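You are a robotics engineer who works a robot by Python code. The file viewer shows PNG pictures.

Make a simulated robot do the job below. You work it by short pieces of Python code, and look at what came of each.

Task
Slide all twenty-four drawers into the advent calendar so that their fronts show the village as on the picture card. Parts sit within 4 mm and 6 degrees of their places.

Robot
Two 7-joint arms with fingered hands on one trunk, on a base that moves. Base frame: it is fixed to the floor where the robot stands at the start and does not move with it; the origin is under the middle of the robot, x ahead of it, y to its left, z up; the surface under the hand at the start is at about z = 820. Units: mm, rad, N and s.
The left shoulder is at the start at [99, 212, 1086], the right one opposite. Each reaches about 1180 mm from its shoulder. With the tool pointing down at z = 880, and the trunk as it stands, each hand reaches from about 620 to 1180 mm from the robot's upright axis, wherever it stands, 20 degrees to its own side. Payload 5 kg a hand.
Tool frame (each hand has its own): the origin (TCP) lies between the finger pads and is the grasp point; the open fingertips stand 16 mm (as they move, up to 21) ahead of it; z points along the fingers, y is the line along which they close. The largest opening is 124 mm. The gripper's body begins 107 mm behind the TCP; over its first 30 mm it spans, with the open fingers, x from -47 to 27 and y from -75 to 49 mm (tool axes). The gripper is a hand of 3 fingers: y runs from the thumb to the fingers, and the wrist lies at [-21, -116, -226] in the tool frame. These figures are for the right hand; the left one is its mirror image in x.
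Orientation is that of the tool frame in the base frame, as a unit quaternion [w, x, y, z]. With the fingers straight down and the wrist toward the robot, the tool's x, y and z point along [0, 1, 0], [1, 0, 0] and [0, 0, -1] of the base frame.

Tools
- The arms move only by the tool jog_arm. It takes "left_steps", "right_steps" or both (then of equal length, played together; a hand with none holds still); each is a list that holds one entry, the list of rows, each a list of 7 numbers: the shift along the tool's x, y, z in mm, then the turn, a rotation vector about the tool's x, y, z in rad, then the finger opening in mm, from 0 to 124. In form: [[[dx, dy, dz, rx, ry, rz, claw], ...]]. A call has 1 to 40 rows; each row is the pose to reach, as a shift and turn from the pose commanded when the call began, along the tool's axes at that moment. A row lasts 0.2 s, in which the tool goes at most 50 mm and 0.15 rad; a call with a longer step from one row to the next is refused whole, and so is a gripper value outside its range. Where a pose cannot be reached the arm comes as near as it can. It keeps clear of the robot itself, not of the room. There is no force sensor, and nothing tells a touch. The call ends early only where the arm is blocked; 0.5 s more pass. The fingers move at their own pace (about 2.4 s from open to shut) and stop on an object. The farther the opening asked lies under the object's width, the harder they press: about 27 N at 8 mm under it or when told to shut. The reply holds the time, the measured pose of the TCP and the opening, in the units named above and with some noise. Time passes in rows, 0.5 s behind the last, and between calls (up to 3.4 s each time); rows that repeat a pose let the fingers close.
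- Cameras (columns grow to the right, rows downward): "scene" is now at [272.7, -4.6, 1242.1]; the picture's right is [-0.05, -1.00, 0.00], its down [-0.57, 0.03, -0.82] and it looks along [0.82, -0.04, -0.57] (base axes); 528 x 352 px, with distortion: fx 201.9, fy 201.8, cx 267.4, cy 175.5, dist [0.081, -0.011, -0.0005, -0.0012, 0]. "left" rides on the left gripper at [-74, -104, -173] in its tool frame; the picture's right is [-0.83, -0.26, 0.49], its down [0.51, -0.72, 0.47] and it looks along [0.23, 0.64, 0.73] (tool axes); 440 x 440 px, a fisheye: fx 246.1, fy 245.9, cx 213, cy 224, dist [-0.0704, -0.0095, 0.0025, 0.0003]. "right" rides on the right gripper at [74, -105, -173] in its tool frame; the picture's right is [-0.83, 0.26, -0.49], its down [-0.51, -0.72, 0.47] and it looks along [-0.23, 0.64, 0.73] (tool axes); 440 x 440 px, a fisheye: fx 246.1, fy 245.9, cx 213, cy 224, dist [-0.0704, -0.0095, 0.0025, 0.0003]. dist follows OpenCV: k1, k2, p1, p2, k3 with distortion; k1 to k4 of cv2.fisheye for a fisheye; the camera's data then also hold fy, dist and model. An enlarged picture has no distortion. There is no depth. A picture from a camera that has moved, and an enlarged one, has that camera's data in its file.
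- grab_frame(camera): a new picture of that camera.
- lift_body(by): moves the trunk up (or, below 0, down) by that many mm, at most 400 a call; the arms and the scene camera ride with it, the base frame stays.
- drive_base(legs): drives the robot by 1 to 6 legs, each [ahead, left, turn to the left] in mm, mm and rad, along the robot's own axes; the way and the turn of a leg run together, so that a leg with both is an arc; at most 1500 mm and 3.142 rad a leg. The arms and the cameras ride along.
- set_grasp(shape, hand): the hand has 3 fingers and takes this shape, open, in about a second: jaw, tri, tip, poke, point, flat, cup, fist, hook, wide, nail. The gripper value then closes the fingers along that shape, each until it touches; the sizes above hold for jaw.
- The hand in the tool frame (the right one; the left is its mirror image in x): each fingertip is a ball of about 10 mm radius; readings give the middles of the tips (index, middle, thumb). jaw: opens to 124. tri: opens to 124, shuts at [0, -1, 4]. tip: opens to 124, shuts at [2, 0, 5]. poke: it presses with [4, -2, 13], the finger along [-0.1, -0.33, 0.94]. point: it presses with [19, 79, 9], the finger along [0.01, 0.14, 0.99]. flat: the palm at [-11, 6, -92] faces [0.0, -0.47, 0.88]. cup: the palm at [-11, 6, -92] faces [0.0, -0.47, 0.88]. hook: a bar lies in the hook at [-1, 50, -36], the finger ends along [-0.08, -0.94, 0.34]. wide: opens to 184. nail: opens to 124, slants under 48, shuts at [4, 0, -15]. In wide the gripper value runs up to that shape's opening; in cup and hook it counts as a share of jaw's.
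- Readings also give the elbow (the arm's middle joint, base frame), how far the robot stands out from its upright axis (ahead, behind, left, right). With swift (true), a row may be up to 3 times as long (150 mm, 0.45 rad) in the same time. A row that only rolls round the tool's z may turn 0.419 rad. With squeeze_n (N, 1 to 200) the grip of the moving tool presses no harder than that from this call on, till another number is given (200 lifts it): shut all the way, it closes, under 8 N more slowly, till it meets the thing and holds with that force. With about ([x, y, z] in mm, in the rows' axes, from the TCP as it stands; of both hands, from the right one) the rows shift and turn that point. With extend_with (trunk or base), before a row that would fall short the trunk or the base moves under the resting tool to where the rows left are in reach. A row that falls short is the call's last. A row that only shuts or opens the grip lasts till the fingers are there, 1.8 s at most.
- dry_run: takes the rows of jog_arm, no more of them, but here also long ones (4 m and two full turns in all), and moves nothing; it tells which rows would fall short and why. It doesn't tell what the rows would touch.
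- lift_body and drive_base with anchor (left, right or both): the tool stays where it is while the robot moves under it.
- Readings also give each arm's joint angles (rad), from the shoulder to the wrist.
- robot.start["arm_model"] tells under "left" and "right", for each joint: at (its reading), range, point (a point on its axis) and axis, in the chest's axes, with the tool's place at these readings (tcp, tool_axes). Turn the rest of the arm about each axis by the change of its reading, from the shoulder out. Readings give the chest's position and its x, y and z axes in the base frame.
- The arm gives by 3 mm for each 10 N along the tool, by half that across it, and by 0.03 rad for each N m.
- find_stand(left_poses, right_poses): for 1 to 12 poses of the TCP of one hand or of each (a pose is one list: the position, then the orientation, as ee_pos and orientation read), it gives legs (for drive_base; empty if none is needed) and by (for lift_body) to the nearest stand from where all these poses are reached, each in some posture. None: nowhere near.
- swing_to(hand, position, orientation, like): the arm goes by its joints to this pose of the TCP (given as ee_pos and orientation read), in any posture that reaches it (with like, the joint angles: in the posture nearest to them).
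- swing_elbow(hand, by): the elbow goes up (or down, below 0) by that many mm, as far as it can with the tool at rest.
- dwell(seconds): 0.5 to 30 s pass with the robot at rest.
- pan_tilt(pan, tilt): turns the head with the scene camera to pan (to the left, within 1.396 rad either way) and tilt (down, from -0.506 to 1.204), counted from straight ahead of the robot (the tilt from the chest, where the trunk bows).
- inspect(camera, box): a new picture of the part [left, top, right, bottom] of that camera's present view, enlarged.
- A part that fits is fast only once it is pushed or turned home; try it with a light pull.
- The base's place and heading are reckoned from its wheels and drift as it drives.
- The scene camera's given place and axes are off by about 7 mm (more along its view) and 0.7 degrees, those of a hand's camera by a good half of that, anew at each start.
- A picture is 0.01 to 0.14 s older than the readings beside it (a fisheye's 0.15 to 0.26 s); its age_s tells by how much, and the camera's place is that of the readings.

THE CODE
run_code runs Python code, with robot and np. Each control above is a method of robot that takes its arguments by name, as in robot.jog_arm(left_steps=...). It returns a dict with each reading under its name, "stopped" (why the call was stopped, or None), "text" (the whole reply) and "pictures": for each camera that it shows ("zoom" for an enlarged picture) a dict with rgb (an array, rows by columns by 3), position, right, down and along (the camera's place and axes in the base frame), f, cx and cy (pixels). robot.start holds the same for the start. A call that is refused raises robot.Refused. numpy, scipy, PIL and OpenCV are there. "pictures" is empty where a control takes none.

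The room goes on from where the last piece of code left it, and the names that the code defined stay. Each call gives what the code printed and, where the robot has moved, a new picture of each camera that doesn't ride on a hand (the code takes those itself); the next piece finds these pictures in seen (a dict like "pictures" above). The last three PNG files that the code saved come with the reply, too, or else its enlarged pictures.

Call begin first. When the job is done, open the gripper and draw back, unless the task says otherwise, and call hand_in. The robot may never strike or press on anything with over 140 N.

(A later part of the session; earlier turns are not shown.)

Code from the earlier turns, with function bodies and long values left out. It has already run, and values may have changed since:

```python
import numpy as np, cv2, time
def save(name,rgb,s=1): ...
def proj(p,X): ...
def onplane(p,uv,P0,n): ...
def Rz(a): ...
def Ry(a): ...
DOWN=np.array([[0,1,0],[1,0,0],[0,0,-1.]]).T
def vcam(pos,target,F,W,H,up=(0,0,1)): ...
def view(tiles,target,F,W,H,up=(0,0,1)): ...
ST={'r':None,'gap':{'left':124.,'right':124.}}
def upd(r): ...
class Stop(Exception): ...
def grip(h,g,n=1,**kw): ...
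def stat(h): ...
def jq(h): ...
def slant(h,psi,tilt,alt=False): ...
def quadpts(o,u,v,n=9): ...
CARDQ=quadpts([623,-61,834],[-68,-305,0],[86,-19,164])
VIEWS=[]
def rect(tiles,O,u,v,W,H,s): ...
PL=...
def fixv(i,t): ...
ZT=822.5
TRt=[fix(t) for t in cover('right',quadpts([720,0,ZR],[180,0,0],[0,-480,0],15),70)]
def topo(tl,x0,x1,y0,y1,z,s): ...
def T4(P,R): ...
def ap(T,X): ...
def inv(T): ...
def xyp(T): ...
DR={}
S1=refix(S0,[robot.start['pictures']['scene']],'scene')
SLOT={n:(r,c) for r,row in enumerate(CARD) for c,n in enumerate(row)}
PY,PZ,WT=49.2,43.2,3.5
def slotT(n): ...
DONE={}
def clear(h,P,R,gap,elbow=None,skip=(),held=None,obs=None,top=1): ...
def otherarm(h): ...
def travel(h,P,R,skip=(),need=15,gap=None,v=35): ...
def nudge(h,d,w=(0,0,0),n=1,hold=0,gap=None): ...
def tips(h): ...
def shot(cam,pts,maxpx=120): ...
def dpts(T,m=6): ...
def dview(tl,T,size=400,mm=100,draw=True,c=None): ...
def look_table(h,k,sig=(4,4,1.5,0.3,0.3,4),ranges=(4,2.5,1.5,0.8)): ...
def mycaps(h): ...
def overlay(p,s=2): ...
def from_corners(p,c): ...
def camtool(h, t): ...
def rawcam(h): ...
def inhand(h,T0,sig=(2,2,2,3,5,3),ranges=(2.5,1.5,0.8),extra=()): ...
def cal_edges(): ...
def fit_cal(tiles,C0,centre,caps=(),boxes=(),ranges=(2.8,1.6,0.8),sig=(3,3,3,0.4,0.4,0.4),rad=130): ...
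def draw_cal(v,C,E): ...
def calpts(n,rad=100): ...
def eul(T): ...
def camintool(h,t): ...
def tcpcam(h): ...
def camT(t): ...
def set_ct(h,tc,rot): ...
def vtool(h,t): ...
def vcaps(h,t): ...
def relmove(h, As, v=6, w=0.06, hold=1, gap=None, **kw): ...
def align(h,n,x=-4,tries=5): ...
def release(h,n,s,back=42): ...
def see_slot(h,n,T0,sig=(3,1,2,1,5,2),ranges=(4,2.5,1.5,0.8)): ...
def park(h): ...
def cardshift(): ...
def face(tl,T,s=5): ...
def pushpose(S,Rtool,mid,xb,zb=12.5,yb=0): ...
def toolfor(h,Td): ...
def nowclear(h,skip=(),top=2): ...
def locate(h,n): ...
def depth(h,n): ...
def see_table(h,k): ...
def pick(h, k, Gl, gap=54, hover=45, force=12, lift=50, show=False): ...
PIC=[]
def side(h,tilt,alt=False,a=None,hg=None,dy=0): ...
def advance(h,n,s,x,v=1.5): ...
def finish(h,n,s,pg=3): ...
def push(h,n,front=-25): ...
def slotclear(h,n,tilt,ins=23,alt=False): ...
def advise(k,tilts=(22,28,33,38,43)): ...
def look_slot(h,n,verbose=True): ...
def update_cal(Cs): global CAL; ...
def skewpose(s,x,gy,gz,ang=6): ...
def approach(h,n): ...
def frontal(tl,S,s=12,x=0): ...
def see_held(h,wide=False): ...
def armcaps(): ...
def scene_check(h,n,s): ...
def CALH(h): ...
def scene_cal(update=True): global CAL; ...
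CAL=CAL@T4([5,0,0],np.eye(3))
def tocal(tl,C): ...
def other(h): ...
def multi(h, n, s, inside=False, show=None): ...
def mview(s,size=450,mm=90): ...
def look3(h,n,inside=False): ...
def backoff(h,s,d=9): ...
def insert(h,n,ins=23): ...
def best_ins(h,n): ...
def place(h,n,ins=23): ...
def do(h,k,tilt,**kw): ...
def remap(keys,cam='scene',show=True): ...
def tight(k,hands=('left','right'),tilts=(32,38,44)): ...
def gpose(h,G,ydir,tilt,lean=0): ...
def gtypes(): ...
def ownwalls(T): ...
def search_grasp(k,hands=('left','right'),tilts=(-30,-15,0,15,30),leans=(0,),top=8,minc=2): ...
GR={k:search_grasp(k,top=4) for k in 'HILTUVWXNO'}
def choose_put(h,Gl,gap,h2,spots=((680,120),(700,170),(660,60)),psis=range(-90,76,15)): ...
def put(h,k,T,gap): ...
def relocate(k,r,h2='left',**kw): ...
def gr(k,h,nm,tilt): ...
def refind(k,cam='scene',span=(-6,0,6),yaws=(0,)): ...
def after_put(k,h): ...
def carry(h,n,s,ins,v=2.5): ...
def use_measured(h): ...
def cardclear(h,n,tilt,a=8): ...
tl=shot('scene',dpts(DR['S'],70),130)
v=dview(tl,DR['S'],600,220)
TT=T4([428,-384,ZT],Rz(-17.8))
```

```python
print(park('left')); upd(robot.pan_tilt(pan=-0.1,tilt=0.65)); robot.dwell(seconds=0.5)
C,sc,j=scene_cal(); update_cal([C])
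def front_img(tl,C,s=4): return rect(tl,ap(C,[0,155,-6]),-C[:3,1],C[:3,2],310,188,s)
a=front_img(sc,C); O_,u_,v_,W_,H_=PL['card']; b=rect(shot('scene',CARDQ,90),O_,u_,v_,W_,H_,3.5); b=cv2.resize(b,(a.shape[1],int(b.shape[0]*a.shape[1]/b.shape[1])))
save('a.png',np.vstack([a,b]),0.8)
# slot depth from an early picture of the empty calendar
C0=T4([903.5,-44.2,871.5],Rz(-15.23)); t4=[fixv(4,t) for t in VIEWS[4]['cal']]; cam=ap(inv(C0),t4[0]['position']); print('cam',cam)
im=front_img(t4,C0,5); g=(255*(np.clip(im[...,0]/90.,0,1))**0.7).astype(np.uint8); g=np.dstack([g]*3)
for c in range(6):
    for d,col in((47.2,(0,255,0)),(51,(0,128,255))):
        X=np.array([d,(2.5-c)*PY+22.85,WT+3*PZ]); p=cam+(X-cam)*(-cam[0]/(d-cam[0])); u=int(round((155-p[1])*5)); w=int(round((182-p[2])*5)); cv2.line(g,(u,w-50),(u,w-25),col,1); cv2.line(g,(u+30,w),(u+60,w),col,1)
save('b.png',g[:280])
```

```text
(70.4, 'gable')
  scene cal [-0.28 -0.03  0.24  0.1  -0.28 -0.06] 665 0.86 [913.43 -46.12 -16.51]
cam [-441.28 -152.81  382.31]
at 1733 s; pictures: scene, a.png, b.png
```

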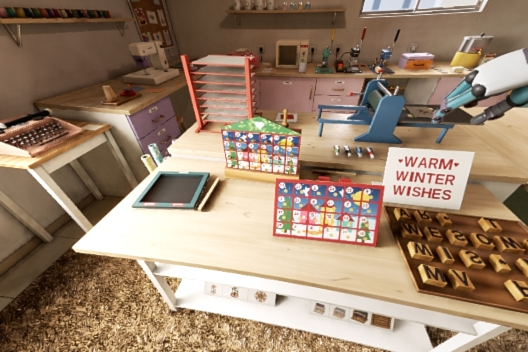

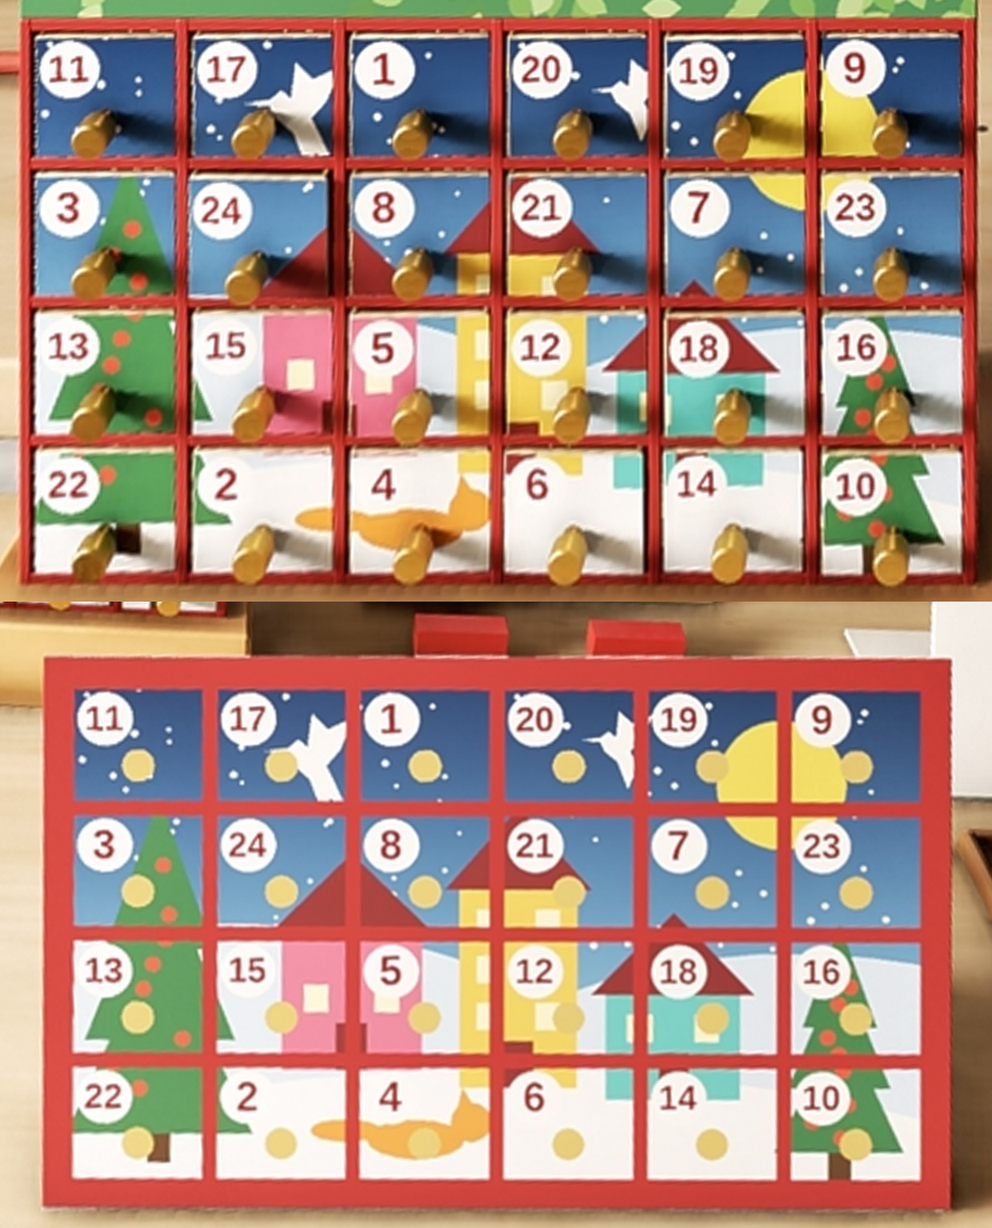

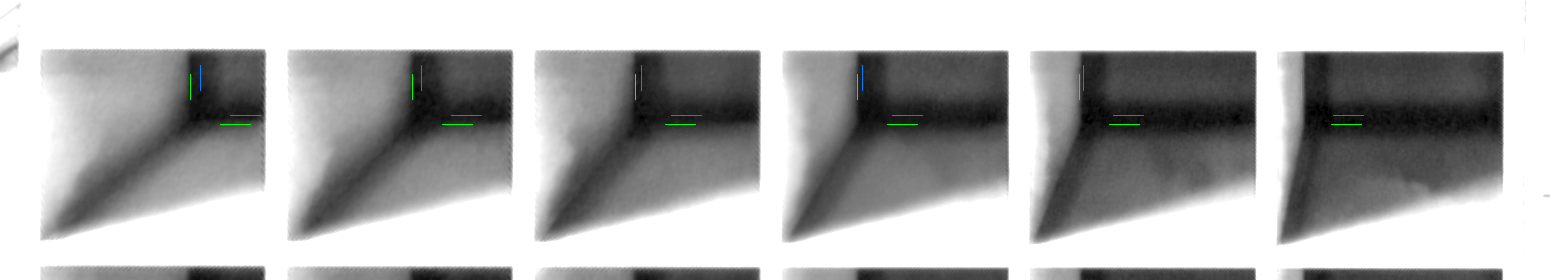

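```python
def depths():
    sc=shot('scene',calpts(8,400),60); Cs,js=fit_cal(sc,CAL,[0,0,88],caps=armcaps(),sig=(1.5,3,3,0.15,0.15,0.5),rad=400)
    tr=shot('right',calpts(8,400),70); Cr,jr=fit_cal(tr,CAL,[0,0,88],caps=vcaps('right',tr[0]),rad=400,coarse=12); print(js['n'],js['good'],jr['x'],jr['n'],jr['good'],ap(inv(Cr),tr[0]['position']))
    D=np.zeros((4,6)); Q=np.zeros((4,6)); xs=np.arange(-6,5,0.25); g=lambda a:cv2.GaussianBlur(cv2.cvtColor(a,cv2.COLOR_RGB2GRAY),(0,0),1.2).astype(np.float32)
    for n,(r,c) in SLOT.items():
        ncc=[]
        for x in xs:
            im=[g(rect(t,ap(C@slotT(n),[x,19.5,18]),-C[:3,1],C[:3,2],20,17,4)) for t,C in((sc,Cs),(tr,Cr))]
            ncc.append(cv2.matchTemplate(im[0],im[1],cv2.TM_CCOEFF_NORMED)[0,0])
        D[r,c]=xs[np.argmax(ncc)]; Q[r,c]=max(ncc)
    ncc=[]
    for x in xs:
        im=[g(rect(t,ap(C,[x,60,180]),-C[:3,1],C[:3,2],120,25,3)) for t,C in((sc,Cs),(tr,Cr))]; ncc.append(cv2.matchTemplate(im[0],im[1],cv2.TM_CCOEFF_NORMED)[0,0])
    print('gable at',xs[np.argmax(ncc)],max(ncc)); print(D); print(Q); return D,tr,Cr
print(travel('right',[660,-400,1120],Rz(25)@Ry(-25)@DOWN,need=25)); robot.dwell(seconds=1)
D,tr,Cr=depths(); save('a.png',view(tr,ap(Cr,[0,0,90]),1900,1100,900)['rgb'])
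```

```text
(101.3, 'card')
665 0.8571428571428571 [-1.52 -1.49  2.65  0.24 -0.23  0.  ] 563 0.9573712255772646 [-320.42 -469.34  361.27]
gable at 0.75 0.9952202
[[-0.25 -0.25 -0.5  -0.5  -1.5   0.  ]
 [-0.25 -1.75 -0.5  -0.5  -0.5  -0.25]
 [-0.25 -0.25 -1.5  -1.   -1.5  -1.  ]
 [-0.25 -0.25 -0.5  -0.5   0.25 -1.  ]]
[[0.97 0.98 0.99 0.98 0.98 0.99]
 [0.97 0.98 0.99 0.98 0.99 0.98]
 [0.97 0.97 0.97 0.97 0.97 0.97]
 [0.95 0.97 0.98 0.98 0.95 0.96]]
at 1739 s; pictures: scene, a.png
```

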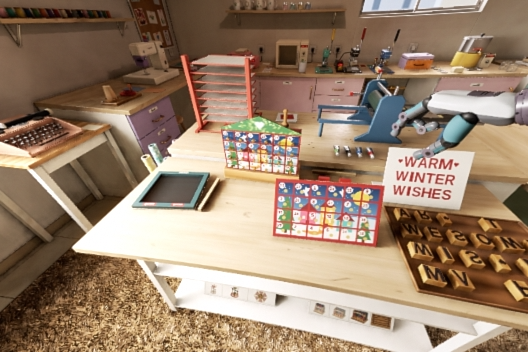

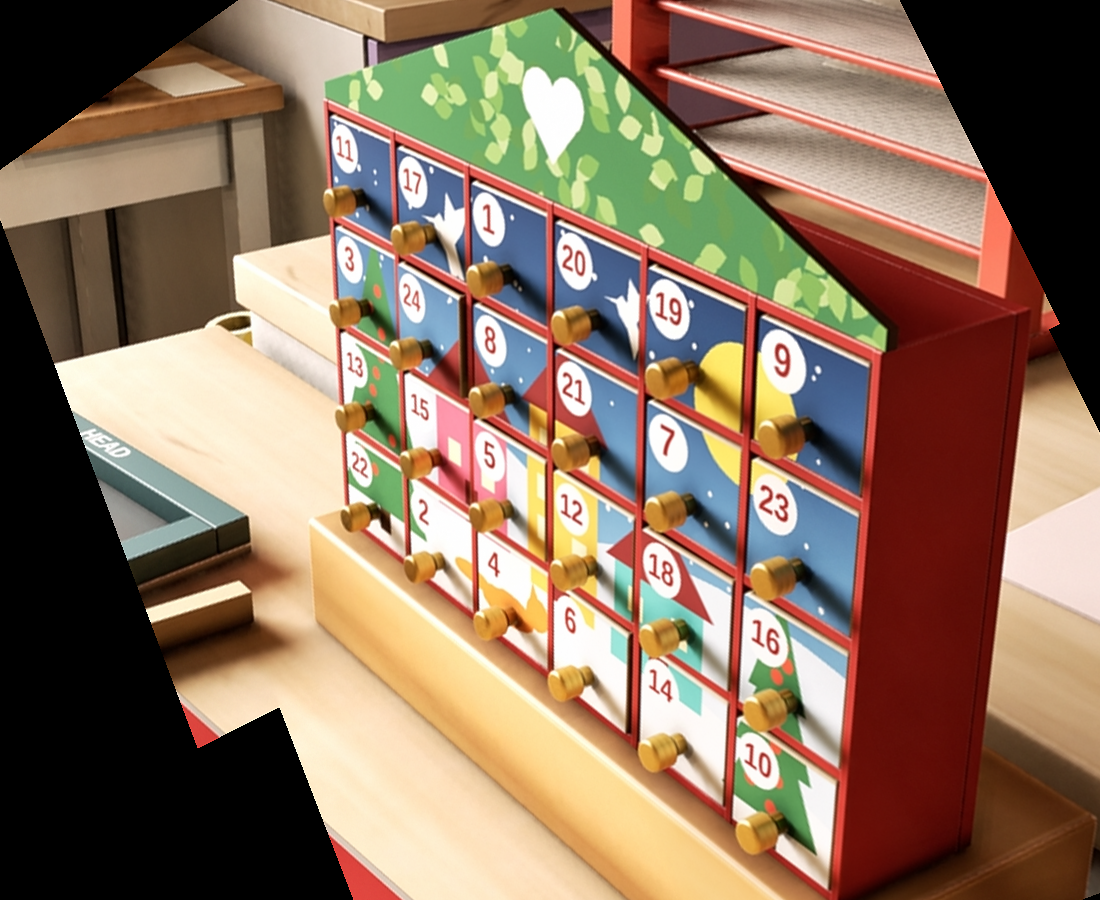

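```python
print('seam',[ap(inv(Cr),onplane(vcam(tr[0]['position'],ap(Cr,[0,0,90]),1900,1100,900),p,ap(Cr,[0,-149.35,0]),Cr[:3,1]))[0].round(1) for p in((881,352),(1019,313),(1029,309),(961,846),(971,841))])
print(park('right'))
def push2(h,n,xb,tilt=34):
    S=CALH(h)@slotT(n); Rt=S[:3,:3]@slant(h,0,tilt); mid=np.array(tips(h))[[0,2]].mean(0)
    A=pushpose(S,Rt,mid,-52,20); print('  travel',travel(h,A[:3,3],Rt,v=25,need=15))
    TP,S,C,j,tc=locate(h,n); Rt=TP[:3,:3]; mid=np.array(tips(h))[[0,2]].mean(0); A0=pushpose(S,Rt,mid,-42); A1=pushpose(S,Rt,mid,xb-9)
    c=clear(h,A1[:3,3]+9*S[:3,0],Rt,3,np.array(ST['r'][h+'_elbow'])-[0,0,10],skip=('knob%d'%n,))
    if c[0]<1: print('PUSH CLEARANCE',c); raise Stop()
    relmove(h,inv(TP)@A0,v=5,hold=0); relmove(h,inv(A0)@A1,v=3)
    TP,S,C,j,tc=locate(h,n); mid=np.array(tips(h))[[0,2]].mean(0); A2=pushpose(S,Rt,mid,xb); relmove(h,inv(TP)@A2,v=1.8,hold=2)
    relmove(h,[inv(A2)@pushpose(S,Rt,mid,-44),inv(A2)@pushpose(S,Rt,mid,-52,85)],v=10)
    L,v,TP,S=depth(h,n); DONE[n]=round(float(L[0,3]),1); print('  clear',c); return v['rgb']
im=push2('left',24,-17.9); save('a.png',im)
print(park('left')); robot.dwell(seconds=0.5); C,sc,j=scene_cal(); D,tr,Cr=depths()
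```

```text
seam [np.float64(-0.3), np.float64(49.7), np.float64(53.5), np.float64(50.7), np.float64(55.0)]
(116.1, 'card')
  travel (29.0, 'knob24')
  depth of 24: front [-0.02 -0.29 -0.  ] yaw -1.5 score 53/74 cal [ 1.33  0.09 -0.56] 0.90
  clear (4.4, 'knob17')
(60.0, 'knob17')
  scene cal [ 0.16  0.05  0.19  0.1  -0.27 -0.01] 665 0.86 [913.57 -46.12 -16.52]
665 0.8586466165413534 [-2.83 -2.26  1.88  0.09  0.05  0.04] 500 0.914 [-285.21 -603.76  417.65]
gable at 1.0 0.95420194
[[-0.25 -0.25 -0.5  -0.5  -1.25  0.25]
 [-0.5   0.25 -0.5  -0.25 -0.25 -0.25]
 [-0.25 -0.25 -1.5  -1.   -1.5  -0.75]
 [-0.25 -0.25 -0.25 -0.5   0.25 -1.  ]]
[[0.94 0.94 0.96 0.93 0.93 0.98]
 [0.94 0.94 0.94 0.96 0.97 0.95]
 [0.94 0.91 0.95 0.94 0.96 0.95]
 [0.94 0.96 0.95 0.96 0.95 0.95]]
at 1766 s; pictures: scene, a.png
```

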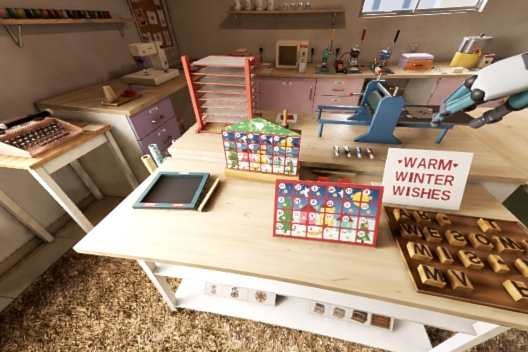

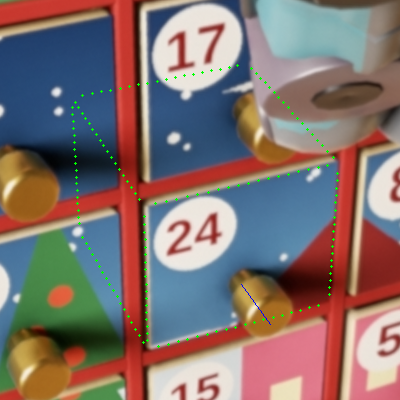

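```python
im=push2('left',5,-16.5,36); save('a.png',im)
print(park('left')); robot.dwell(seconds=0.5); C,sc,j=scene_cal(); D,tr,Cr=depths()
```

```text
travel (28.5, 'knob5')
  depth of 5: front [ 1.94 -1.2  -0.  ] yaw -1.7 score 47/65 cal [-0.45 -0.42 -1.09] 0.90
  clear (6.6, 'knob8')
(50.2, 'knob17')
  scene cal [-0.19 -0.13  0.21  0.06 -0.2  -0.04] 665 0.86 [913.07 -46.2  -16.55]
665 0.8541353383458646 [-2.87 -2.27  1.92  0.12  0.05  0.06] 500 0.944 [-285.4  -603.4   417.89]
gable at 1.0 0.9776897
[[-0.25 -0.25 -0.5  -0.5  -1.25  0.25]
 [-0.25  0.5  -0.5  -0.25 -0.25 -0.25]
 [-0.25 -0.25 -0.25 -1.   -1.5  -0.75]
 [-0.25 -0.25 -0.25 -0.5   0.25 -1.  ]]
[[0.93 0.94 0.95 0.94 0.94 0.98]
 [0.93 0.94 0.94 0.97 0.97 0.96]
 [0.94 0.91 0.95 0.93 0.95 0.96]
 [0.95 0.96 0.96 0.96 0.96 0.96]]
at 1790 s; pictures: scene, a.png
```

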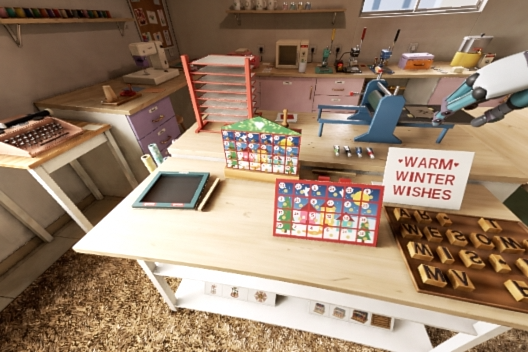

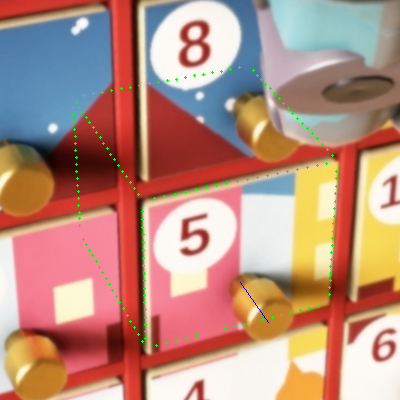

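```python
ims=[]
for n,tilt in((12,36),(18,36),(16,35),(10,32),(19,30)):
    if n==10: print(cardclear('left',10,tilt))
    ims.append(push2('left',n,-17.3,tilt)); print(jq('left'))
save('a.png',np.hstack(ims),0.7)
print(park('left')); robot.dwell(seconds=0.5); C,sc,j=scene_cal(); D,tr,Cr=depths()
```

```text
travel (28.4, 'knob12')
  depth of 12: front [ 1.69 -1.19 -0.  ] yaw -1.8 score 44/65 cal [ 0.85 -0.66 -0.25] 0.88
  clear (5.8, 'knob21')
[ 1.89  0.55 -1.34  1.55  1.63 -0.87 -1.16]
  travel (29.2, 'knob21')
  depth of 18: front [-0.46  0.06  0.  ] yaw -0.5 score 54/86 cal [-0.47  0.48 -0.92] 0.94
  clear (7.8, 'knob7')
[ 1.9   0.49 -1.36  1.57  1.57 -0.84 -1.07]
  travel (28.6, 'knob16')
  depth of 16: front [ 1.73 -1.07 -0.  ] yaw -1.4 score 49/63 cal [ 0.09  0.91 -0.11] 0.94
  clear (6.6, 'knob23')
[ 1.93  0.42 -1.39  1.55  1.53 -0.84 -0.99]
[55.2, 66.3, 34.4, 28.2, 62.9, 15.5, 16.5, 33.7]
  travel (27.4, 'knob16')
  depth of 10: front [ 0.05 -0.19 -0.  ] yaw -0.6 score 54/59 cal [ 1.15 -0.92  0.12] 0.95
  clear (1.6, 'knob16')
[ 1.88  0.4  -1.4   1.51  1.55 -0.84 -1.01]
  travel (28.4, 'knob19')
  depth of 19: front [-0.57 -0.03  0.  ] yaw -0.5 score 49/67 cal [ 0.35 -0.33 -0.02] 0.91
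  clear (11.0, 'knob9')
[ 2.02  0.45 -1.32  1.48  1.72 -1.01 -1.05]
(64.7, 'gable2')
  scene cal [-0.03  0.01  0.21  0.04 -0.13 -0.07] 665 0.86 [913.16 -46.12 -16.58]
665 0.8556390977443609 [-2.55 -1.67  1.64  0.12  0.07  0.1 ] 500 0.96 [-286.19 -603.79  418.14]
gable at 1.0 0.97970414
[[-0.25 -0.25 -0.5  -0.5  -0.5   0.25]
 [-0.25  0.5  -0.5  -0.25 -0.25 -0.25]
 [-0.25 -0.5  -0.25 -0.25 -0.25 -0.5 ]
 [-0.25 -0.25 -0.25 -0.25  0.25  0.  ]]
[[0.95 0.95 0.96 0.94 0.95 0.98]
 [0.95 0.94 0.94 0.96 0.97 0.95]
 [0.92 0.9  0.94 0.94 0.94 0.95]
 [0.93 0.95 0.95 0.95 0.96 0.97]]
at 1864 s; pictures: scene, a.png
```

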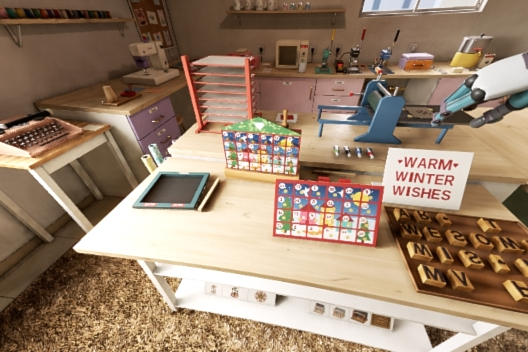

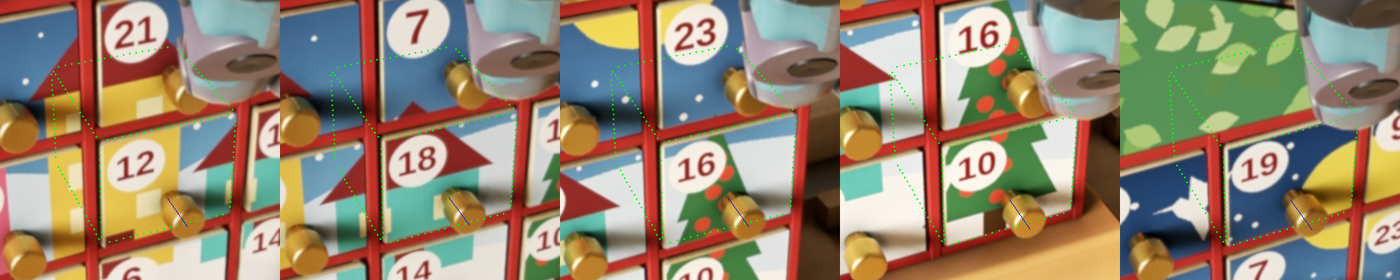

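```python
grip('left',110,squeeze_n=200); grip('right',110); upd(robot.dwell(seconds=3)); stat('left'); stat('right'); print(nowclear('left'),nowclear('right'))
print('card',cardshift()); C,sc,j=scene_cal(); print('calendar moved',xyp(C)-[903.5,-44.2,-15.23])
now=shot('scene',quadpts([380,450,ZT],[700,0,0],[0,-1050,0],25),110)
old=[S1]; oldR=TRt
A=np.hstack([topo([S1],400,1100,-620,450,ZT+12,0.75),topo(now,400,1100,-620,450,ZT+12,0.75)])
tr=shot('right',quadpts([700,-200,ZT],[250,0,0],[0,-350,0],12),90)
B=np.hstack([topo(TRt,680,960,-560,-200,ZT+12,1.4),topo(tr,680,960,-560,-200,ZT+12,1.4)])
save('a.png',A); save('b.png',B); save('c.png',view(sc,ap(C,[0,0,95]),2300,1000,760)['rgb'])
```

```text
left [ 599.7  520.6 1184.1] gap 112.1 [[-0.2, 65.1, 4.2], [13.0, -5.1, -56.5], [0.3, -66.1, 4.5]] q [ 1.96  1.64 -1.1   1.88  2.1  -1.22 -1.31] elb [75.3, 690.7, 1236.0]
right [ 640.9 -478.8 1177.4] gap 112.3 [[0.2, 64.0, 4.8], [-13.1, -4.5, -57.3], [-0.3, -64.8, 4.1]] q [ 2.17  1.55 -1.32  1.91  1.96 -1.14 -1.11] elb [119.6, -691.4, 1236.2]
[(335.5, 'table'), (377.1, 'chase')] [(172.7, 'card'), (241.4, 'sign')]
card [(0.0, -0.5, 0.98), (0.0, -0.5, 0.99)]
  scene cal [-0.1  -0.06  0.26  0.06 -0.16 -0.08] 665 0.86 [913.12 -46.15 -16.58]
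calendar moved [ 9.62 -1.95 -1.35]
at 1871 s; pictures: scene, a.png, b.png, c.png
```

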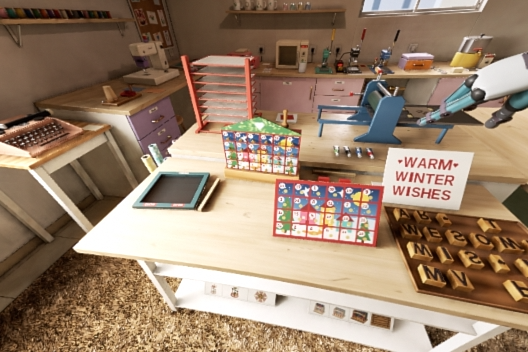

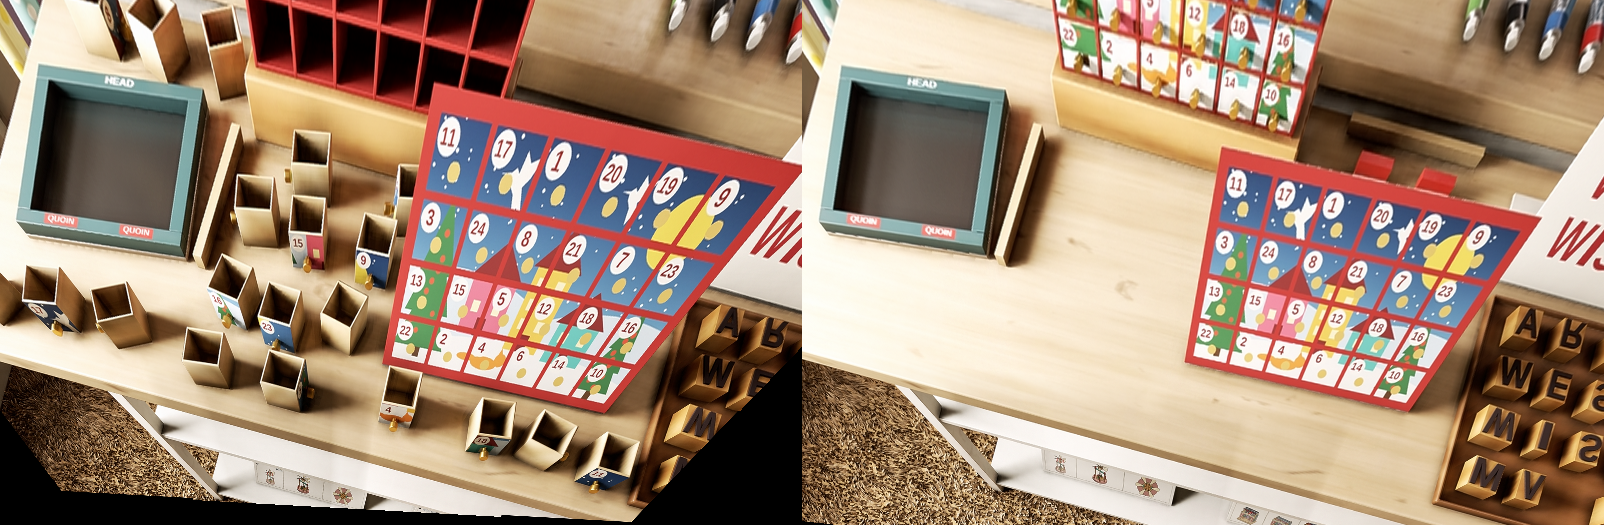

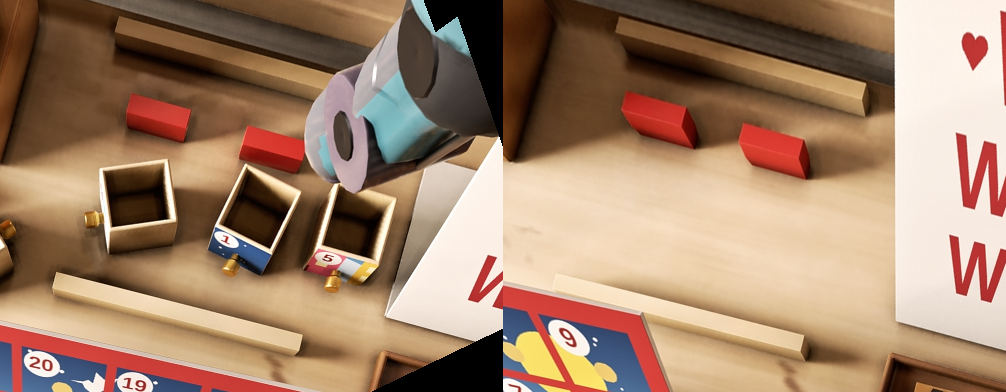

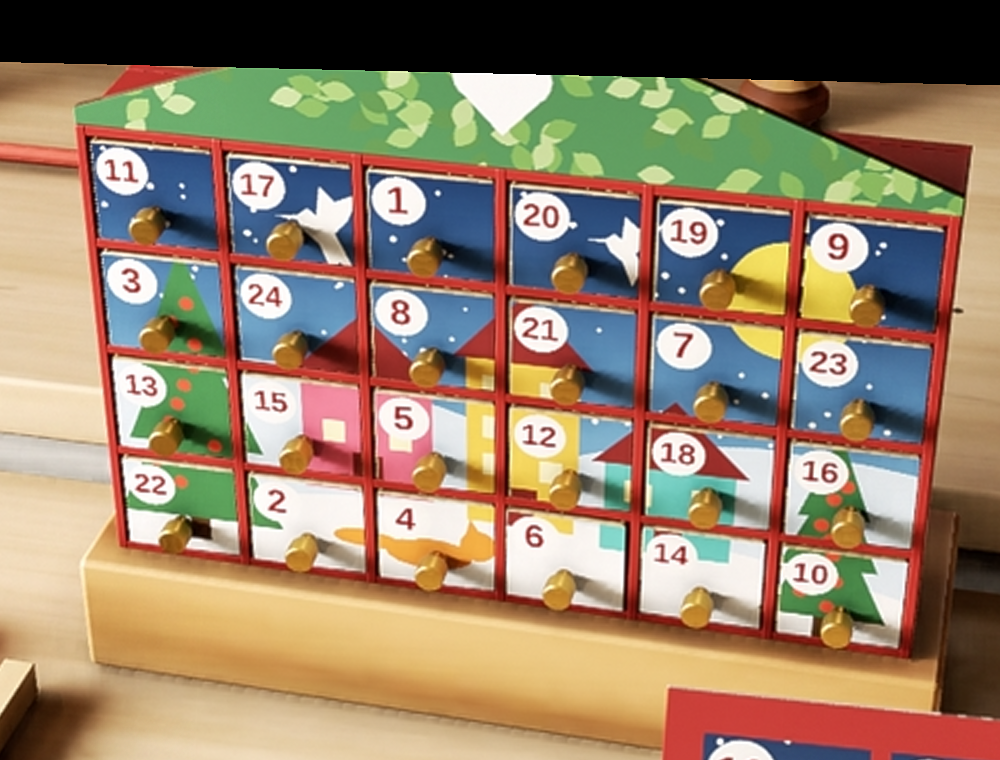

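Request:
hand_in()

```text
Handed in.
```

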